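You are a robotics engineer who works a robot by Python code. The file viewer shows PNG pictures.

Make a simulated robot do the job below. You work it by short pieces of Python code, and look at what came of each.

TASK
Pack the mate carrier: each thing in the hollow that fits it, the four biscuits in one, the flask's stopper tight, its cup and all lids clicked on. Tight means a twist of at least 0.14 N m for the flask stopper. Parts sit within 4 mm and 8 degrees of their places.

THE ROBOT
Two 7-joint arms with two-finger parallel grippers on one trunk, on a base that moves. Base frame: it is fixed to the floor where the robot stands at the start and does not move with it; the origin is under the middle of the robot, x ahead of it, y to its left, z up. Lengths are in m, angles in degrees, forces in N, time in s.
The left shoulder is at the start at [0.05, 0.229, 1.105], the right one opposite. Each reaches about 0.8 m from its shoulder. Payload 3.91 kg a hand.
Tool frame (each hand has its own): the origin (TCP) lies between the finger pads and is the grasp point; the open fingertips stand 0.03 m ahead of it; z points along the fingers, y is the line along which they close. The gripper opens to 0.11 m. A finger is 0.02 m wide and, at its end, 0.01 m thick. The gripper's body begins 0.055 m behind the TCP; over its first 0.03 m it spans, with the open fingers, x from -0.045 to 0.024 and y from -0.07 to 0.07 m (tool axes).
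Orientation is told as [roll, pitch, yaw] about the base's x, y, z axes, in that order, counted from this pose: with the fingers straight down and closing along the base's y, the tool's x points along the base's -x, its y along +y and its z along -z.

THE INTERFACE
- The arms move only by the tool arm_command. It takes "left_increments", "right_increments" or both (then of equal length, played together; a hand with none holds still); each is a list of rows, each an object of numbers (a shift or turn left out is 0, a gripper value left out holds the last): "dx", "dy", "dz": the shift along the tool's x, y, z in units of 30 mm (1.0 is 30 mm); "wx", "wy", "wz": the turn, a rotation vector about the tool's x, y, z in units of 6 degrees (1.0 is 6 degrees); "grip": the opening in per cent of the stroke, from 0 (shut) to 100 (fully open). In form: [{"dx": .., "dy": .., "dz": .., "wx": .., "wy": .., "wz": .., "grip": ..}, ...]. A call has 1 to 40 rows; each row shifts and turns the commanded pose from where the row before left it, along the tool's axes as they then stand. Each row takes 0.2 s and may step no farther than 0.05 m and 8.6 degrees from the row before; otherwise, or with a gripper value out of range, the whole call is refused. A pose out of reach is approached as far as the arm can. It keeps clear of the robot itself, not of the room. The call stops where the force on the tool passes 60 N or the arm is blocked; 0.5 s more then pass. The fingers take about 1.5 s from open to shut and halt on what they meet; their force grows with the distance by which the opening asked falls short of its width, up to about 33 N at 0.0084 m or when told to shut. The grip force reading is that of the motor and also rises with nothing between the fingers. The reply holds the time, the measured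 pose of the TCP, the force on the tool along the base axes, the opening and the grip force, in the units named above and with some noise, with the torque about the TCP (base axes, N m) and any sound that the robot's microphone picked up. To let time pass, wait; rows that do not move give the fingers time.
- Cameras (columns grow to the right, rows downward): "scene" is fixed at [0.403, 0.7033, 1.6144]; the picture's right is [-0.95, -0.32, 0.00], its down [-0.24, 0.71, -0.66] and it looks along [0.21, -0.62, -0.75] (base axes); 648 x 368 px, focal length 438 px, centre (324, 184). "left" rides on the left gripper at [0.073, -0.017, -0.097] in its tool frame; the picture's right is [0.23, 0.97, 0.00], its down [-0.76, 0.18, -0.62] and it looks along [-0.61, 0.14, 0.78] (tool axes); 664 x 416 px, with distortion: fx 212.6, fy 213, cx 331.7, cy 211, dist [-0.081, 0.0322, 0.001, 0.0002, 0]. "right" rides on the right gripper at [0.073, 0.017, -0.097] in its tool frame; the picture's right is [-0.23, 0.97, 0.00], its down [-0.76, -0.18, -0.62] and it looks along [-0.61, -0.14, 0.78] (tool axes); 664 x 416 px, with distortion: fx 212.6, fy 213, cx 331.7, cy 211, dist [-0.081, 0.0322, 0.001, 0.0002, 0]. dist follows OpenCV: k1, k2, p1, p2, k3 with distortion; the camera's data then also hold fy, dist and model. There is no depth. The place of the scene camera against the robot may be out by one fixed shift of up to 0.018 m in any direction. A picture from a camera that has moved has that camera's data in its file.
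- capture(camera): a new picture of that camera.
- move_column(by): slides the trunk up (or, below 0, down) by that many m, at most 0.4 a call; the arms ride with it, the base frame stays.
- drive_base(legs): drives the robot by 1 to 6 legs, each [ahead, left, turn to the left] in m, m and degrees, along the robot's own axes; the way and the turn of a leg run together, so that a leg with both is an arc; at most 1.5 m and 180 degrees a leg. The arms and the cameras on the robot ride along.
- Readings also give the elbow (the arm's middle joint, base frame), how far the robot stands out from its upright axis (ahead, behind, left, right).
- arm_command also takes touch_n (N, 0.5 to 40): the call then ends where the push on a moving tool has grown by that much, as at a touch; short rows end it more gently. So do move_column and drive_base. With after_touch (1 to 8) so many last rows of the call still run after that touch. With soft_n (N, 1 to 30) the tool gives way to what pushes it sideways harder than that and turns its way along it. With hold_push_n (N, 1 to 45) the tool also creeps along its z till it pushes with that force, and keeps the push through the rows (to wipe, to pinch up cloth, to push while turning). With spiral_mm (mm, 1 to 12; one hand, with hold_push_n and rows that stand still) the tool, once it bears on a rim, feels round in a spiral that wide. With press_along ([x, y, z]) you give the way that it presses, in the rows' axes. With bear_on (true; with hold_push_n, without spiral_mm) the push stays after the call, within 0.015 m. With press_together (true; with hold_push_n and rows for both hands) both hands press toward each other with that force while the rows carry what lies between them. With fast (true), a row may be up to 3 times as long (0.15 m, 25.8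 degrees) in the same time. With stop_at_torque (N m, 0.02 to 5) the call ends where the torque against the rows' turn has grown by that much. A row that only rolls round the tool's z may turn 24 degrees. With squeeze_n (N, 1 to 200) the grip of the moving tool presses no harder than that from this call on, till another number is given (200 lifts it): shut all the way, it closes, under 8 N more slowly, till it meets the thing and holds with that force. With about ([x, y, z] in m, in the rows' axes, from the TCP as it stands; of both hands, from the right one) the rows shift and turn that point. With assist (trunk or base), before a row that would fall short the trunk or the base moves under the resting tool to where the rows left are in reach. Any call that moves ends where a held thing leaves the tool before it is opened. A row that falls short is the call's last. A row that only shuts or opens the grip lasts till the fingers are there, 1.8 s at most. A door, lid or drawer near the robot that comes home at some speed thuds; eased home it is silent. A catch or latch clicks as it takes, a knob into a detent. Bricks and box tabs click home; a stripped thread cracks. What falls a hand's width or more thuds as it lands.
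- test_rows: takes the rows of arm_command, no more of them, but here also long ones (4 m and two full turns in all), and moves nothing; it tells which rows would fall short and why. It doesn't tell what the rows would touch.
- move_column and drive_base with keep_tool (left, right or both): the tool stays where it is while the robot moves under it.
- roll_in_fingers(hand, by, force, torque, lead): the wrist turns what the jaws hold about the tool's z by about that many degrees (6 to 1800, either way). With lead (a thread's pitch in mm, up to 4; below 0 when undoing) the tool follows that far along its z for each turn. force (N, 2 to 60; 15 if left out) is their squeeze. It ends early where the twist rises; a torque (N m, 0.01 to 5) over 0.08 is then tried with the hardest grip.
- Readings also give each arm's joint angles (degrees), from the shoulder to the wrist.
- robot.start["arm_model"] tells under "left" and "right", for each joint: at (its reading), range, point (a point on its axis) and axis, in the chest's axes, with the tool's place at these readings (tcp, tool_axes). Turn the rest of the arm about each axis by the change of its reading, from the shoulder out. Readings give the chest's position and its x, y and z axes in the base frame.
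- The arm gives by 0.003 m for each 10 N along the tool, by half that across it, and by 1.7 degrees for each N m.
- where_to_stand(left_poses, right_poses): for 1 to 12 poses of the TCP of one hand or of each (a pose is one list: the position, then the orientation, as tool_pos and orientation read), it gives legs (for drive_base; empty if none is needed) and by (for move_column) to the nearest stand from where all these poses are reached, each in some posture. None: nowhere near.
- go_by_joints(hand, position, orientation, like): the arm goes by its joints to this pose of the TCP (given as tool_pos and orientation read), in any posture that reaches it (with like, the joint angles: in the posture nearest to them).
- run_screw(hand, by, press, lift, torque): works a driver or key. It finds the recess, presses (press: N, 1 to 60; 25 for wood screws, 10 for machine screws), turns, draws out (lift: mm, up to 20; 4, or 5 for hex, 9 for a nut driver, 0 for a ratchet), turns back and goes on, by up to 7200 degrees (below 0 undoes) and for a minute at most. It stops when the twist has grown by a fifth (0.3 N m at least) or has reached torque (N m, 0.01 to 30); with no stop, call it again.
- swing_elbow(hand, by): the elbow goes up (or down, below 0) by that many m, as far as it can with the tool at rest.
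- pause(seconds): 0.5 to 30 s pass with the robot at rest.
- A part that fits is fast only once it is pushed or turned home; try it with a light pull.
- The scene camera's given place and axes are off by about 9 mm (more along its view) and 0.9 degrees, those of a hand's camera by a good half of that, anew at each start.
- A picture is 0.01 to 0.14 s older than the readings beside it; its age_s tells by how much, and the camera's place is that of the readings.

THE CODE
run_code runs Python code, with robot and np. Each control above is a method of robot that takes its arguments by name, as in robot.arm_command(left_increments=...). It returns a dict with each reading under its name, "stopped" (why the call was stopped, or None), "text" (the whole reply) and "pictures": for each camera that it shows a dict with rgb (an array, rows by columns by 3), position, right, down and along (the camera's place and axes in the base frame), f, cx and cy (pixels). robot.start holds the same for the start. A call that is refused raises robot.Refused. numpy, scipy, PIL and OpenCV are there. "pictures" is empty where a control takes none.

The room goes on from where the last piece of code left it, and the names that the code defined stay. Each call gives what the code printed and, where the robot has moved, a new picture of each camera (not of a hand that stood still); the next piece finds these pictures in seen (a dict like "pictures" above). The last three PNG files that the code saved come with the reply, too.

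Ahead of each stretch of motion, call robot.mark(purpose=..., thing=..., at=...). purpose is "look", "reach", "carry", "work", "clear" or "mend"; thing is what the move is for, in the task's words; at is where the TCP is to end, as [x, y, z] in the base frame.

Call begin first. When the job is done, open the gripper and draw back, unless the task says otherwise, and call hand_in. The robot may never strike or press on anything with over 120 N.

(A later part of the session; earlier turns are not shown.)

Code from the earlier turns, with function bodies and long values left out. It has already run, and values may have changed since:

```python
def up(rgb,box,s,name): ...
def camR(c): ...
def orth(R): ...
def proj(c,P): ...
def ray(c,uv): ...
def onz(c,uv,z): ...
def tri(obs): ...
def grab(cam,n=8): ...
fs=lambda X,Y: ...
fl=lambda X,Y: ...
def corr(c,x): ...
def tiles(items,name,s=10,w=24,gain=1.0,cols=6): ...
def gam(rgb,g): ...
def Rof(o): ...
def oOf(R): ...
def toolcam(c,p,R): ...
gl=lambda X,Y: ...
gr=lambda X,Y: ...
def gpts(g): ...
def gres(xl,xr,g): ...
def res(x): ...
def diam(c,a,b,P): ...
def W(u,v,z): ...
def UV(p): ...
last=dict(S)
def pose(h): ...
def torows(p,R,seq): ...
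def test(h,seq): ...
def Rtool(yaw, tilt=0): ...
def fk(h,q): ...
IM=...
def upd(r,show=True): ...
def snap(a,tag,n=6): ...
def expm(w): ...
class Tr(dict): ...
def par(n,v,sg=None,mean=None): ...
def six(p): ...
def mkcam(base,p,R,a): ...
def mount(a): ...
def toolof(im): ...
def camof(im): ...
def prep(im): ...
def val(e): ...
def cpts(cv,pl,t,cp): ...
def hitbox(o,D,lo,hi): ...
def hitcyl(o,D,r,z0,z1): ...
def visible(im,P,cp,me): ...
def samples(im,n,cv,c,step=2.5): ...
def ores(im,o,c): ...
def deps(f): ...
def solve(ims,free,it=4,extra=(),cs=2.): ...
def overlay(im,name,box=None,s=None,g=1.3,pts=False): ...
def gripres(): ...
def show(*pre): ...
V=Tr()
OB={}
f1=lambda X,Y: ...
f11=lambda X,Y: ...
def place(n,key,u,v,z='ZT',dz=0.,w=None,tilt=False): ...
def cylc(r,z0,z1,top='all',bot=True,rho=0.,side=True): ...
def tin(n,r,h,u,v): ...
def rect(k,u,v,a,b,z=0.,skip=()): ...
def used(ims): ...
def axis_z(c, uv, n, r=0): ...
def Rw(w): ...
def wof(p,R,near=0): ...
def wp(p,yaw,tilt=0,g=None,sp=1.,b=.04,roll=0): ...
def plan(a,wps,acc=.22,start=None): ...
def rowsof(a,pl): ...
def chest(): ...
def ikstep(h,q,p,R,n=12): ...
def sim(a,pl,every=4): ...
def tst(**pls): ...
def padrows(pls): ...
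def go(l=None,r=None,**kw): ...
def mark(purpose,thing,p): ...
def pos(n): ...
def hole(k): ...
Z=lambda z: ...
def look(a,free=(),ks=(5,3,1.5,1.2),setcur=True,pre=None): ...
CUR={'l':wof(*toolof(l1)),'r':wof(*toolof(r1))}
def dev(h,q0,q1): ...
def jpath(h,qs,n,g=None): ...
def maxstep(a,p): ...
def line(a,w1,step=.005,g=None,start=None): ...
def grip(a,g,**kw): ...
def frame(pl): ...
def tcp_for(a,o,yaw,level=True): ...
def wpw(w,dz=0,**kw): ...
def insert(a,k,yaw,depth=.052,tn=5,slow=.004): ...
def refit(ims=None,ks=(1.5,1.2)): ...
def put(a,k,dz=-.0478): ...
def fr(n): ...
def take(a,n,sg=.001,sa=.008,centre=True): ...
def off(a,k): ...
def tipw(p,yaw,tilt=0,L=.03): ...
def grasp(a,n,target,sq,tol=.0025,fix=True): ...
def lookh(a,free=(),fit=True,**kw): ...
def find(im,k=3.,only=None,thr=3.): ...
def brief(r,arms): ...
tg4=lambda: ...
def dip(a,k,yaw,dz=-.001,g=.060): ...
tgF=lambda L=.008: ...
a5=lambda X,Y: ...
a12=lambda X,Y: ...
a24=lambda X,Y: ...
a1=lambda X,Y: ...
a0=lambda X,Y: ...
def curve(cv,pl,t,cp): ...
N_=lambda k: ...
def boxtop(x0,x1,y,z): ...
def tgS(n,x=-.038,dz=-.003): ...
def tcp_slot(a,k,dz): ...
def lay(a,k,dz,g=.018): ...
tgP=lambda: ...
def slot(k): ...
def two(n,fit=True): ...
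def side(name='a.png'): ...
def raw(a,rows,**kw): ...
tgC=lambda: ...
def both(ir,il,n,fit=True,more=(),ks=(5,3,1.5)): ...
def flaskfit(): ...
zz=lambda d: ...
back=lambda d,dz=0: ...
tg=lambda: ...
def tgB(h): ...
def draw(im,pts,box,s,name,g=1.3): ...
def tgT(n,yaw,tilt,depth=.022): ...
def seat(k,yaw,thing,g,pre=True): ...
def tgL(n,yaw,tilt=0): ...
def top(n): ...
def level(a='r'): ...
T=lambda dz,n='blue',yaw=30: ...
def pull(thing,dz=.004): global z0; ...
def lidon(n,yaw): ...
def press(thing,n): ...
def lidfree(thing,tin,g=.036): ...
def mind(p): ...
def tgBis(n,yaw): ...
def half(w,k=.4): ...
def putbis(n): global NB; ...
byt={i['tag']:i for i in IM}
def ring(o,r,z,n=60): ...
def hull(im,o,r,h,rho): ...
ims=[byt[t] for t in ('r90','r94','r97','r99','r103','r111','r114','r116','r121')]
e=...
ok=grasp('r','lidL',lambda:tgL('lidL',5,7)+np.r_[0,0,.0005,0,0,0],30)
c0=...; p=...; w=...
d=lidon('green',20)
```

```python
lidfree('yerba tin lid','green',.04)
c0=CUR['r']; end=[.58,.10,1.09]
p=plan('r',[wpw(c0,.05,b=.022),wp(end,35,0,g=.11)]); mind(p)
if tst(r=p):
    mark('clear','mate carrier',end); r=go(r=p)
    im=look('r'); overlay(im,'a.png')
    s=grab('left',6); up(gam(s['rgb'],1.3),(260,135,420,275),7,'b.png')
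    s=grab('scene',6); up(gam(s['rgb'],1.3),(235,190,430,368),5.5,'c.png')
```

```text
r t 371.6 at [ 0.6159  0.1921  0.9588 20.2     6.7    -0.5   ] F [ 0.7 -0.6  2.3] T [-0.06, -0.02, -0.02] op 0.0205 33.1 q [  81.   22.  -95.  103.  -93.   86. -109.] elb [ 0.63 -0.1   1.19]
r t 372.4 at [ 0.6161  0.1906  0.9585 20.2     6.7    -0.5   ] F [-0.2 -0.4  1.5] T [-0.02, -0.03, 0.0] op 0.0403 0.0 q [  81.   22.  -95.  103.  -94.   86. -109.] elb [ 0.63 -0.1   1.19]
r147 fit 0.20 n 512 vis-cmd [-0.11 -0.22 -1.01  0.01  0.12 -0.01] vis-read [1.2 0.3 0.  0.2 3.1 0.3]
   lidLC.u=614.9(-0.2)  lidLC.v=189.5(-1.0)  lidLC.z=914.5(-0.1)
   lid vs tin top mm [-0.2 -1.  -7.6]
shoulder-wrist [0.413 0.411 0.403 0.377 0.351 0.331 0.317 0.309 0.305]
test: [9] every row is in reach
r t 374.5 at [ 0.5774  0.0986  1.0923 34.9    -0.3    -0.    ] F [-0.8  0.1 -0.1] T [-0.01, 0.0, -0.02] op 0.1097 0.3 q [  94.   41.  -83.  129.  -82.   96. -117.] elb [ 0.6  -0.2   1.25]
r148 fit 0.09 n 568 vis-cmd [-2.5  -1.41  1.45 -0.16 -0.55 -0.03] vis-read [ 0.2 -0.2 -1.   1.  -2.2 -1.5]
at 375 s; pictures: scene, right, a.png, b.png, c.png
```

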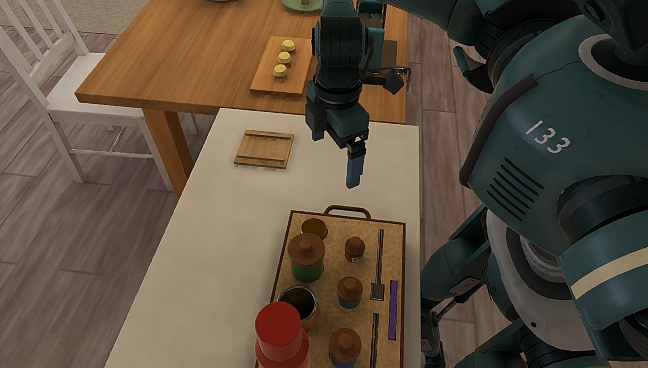

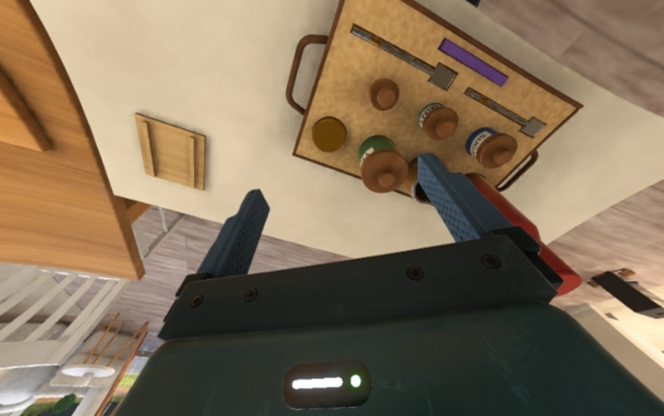

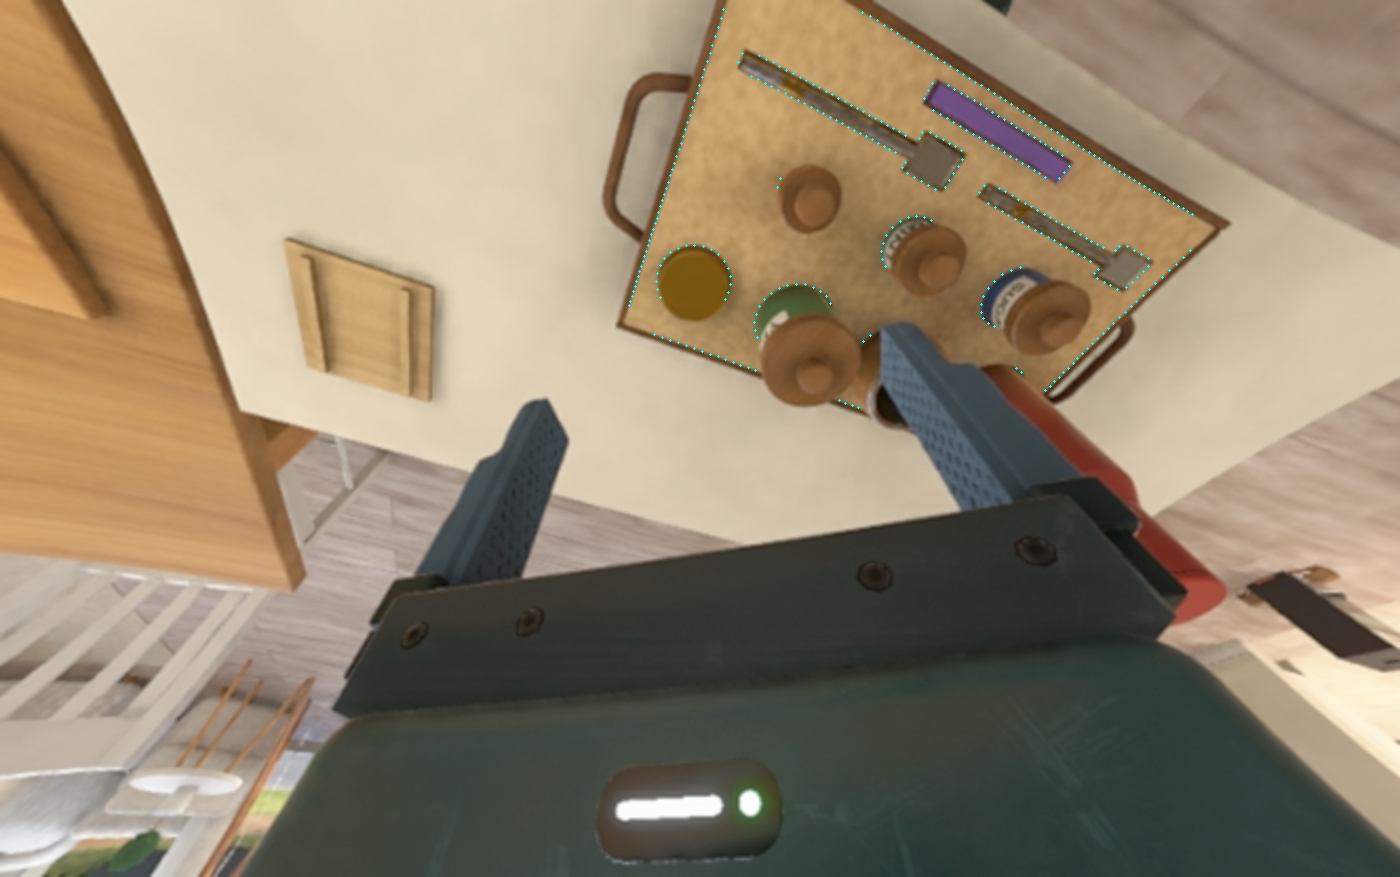

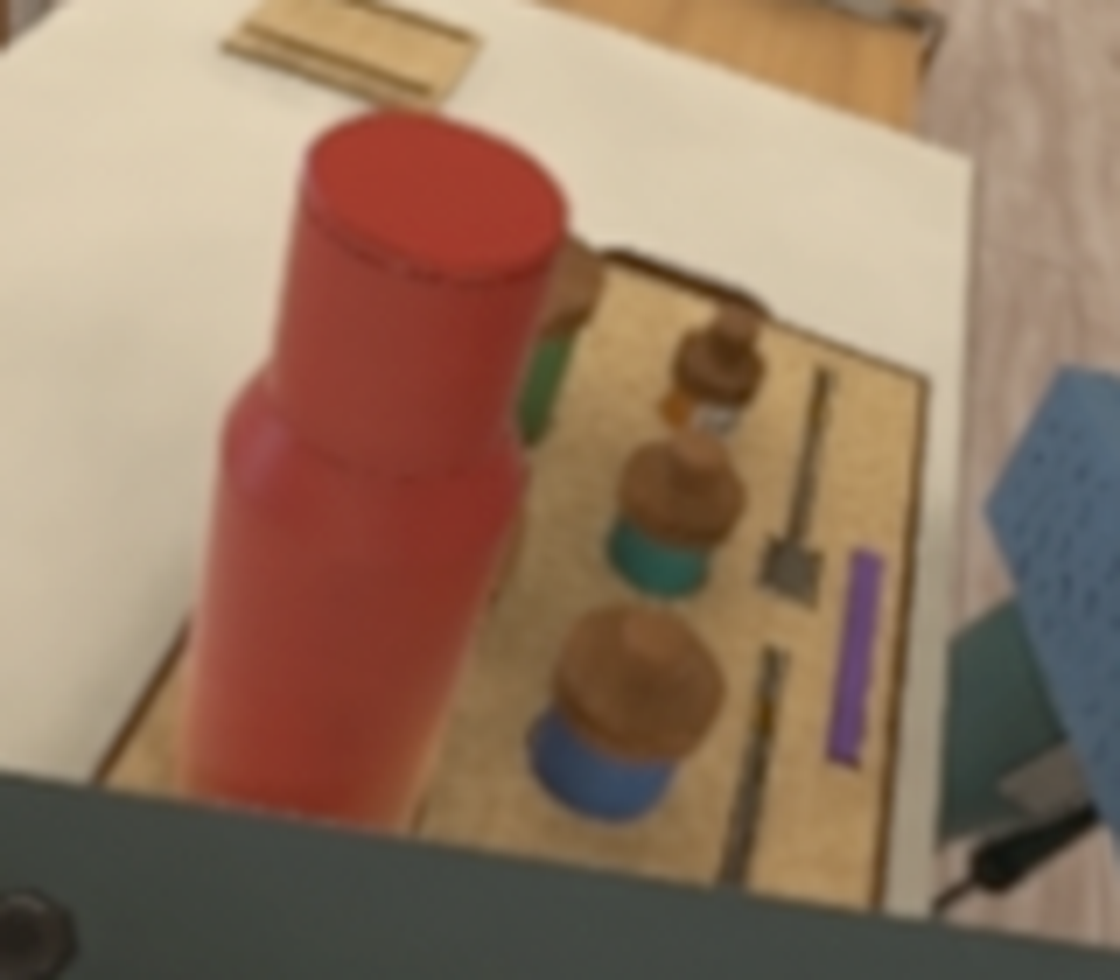

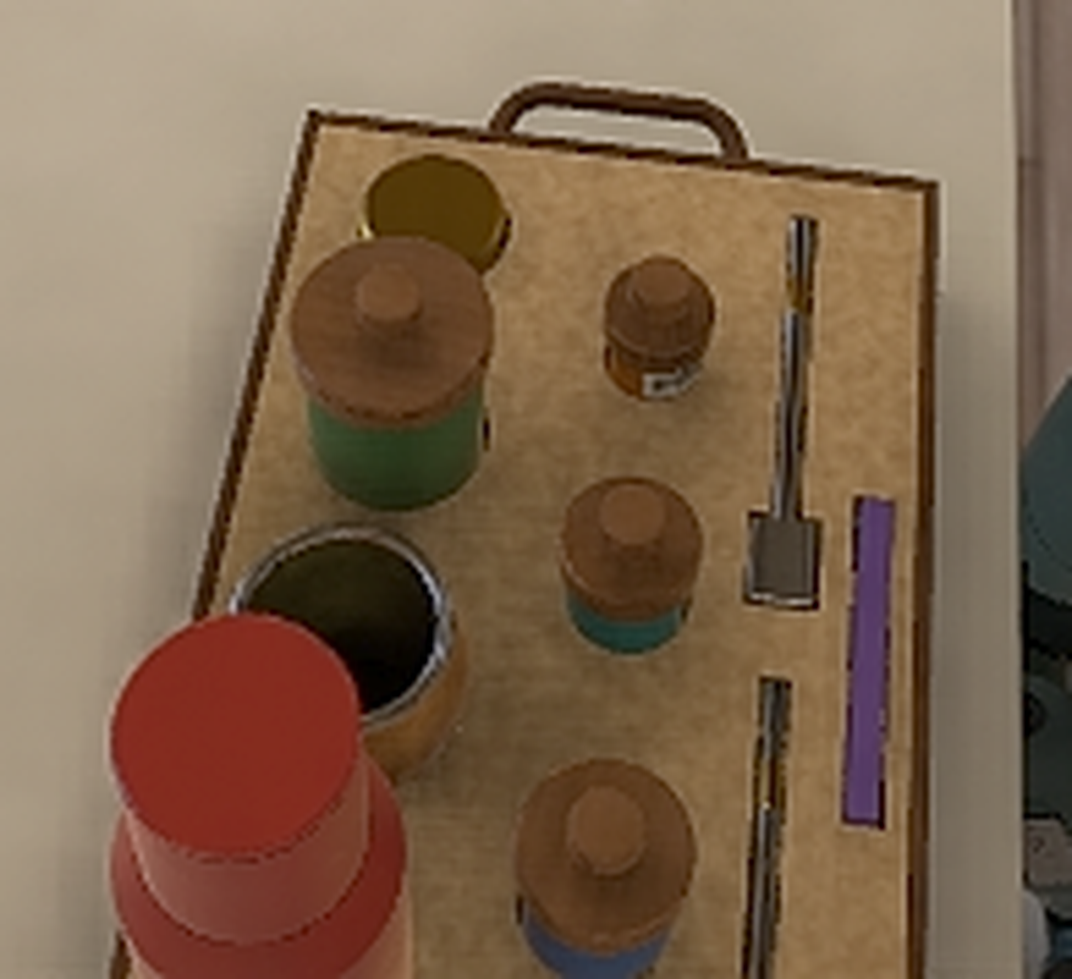

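```python
byt={i['tag']:i for i in IM}
o=slot('sb'); Rb=expm([0,0,np.pi/2+V['car.w']])
def box(ztop):
    P=[]
    for t in np.linspace(-1,1,23):
        for s_ in (-1,1): P.append(o+Rb@[t*.055,s_*.005,ztop])
    for t in np.linspace(-1,1,5):
        for s_ in (-1,1): P.append(o+Rb@[s_*.055,t*.005,ztop])
    return P
draw(byt['r124'],[(box(.005),'cyan')],(405,35,595,110),7,'a.png')
draw(byt['r105'],[(box(.005),'cyan')],(275,5,490,100),6,'b.png')
draw(byt['r94'],[(box(.005),'cyan')],(200,0,340,50),8,'c.png')
print(last['left_opening'],last['right_opening'])
```

```text
0.11 0.1097
at 375 s; pictures: a.png, b.png, c.png
```

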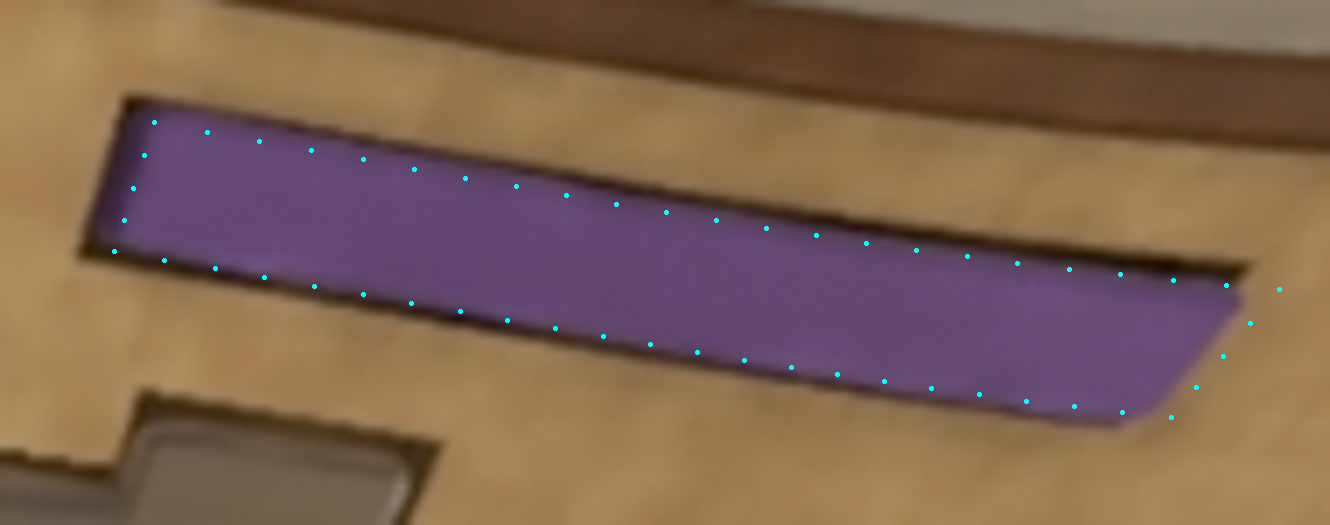

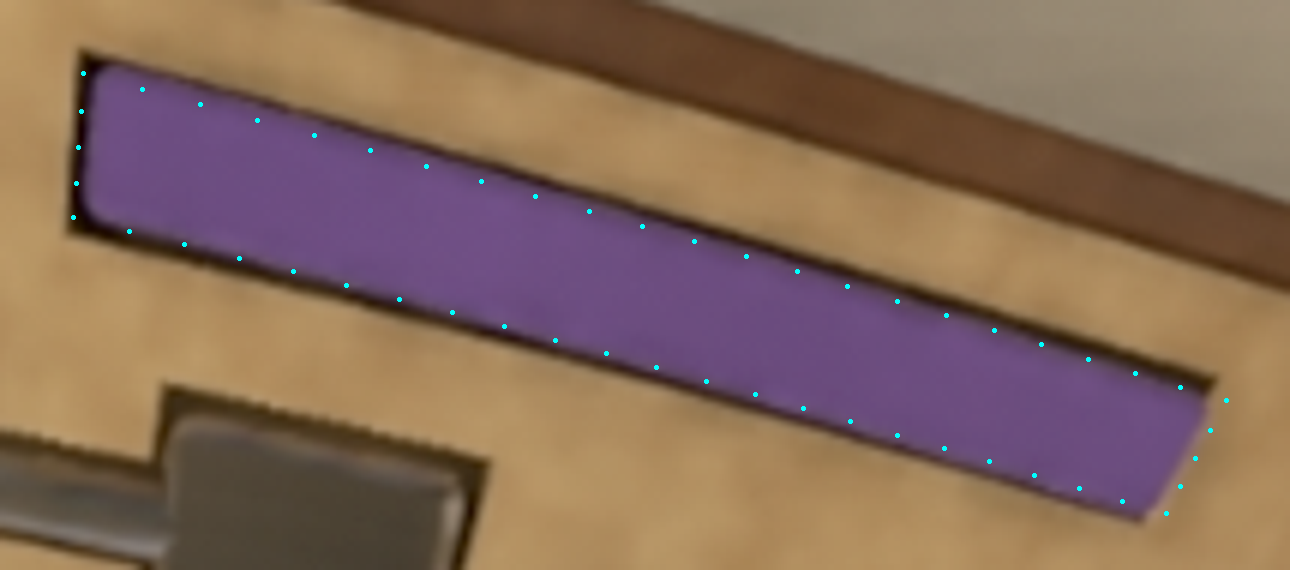

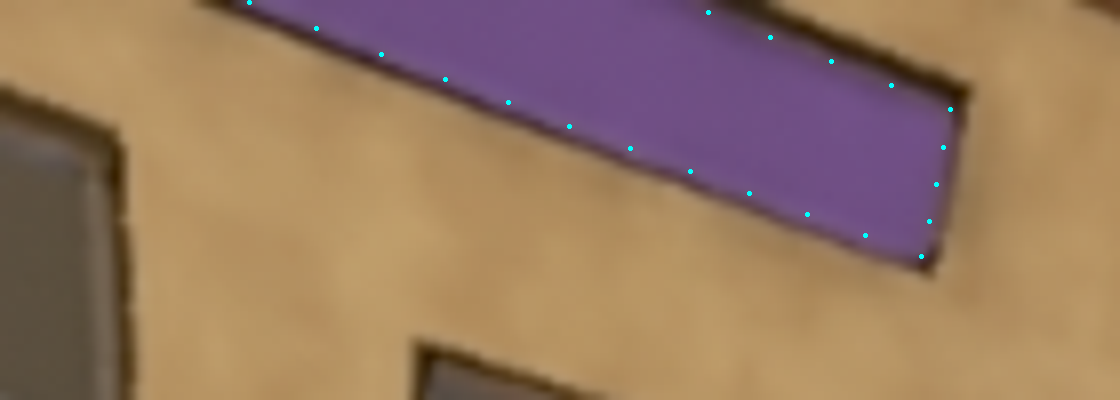

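Request:
hand_in()

```text
Handed in.
```

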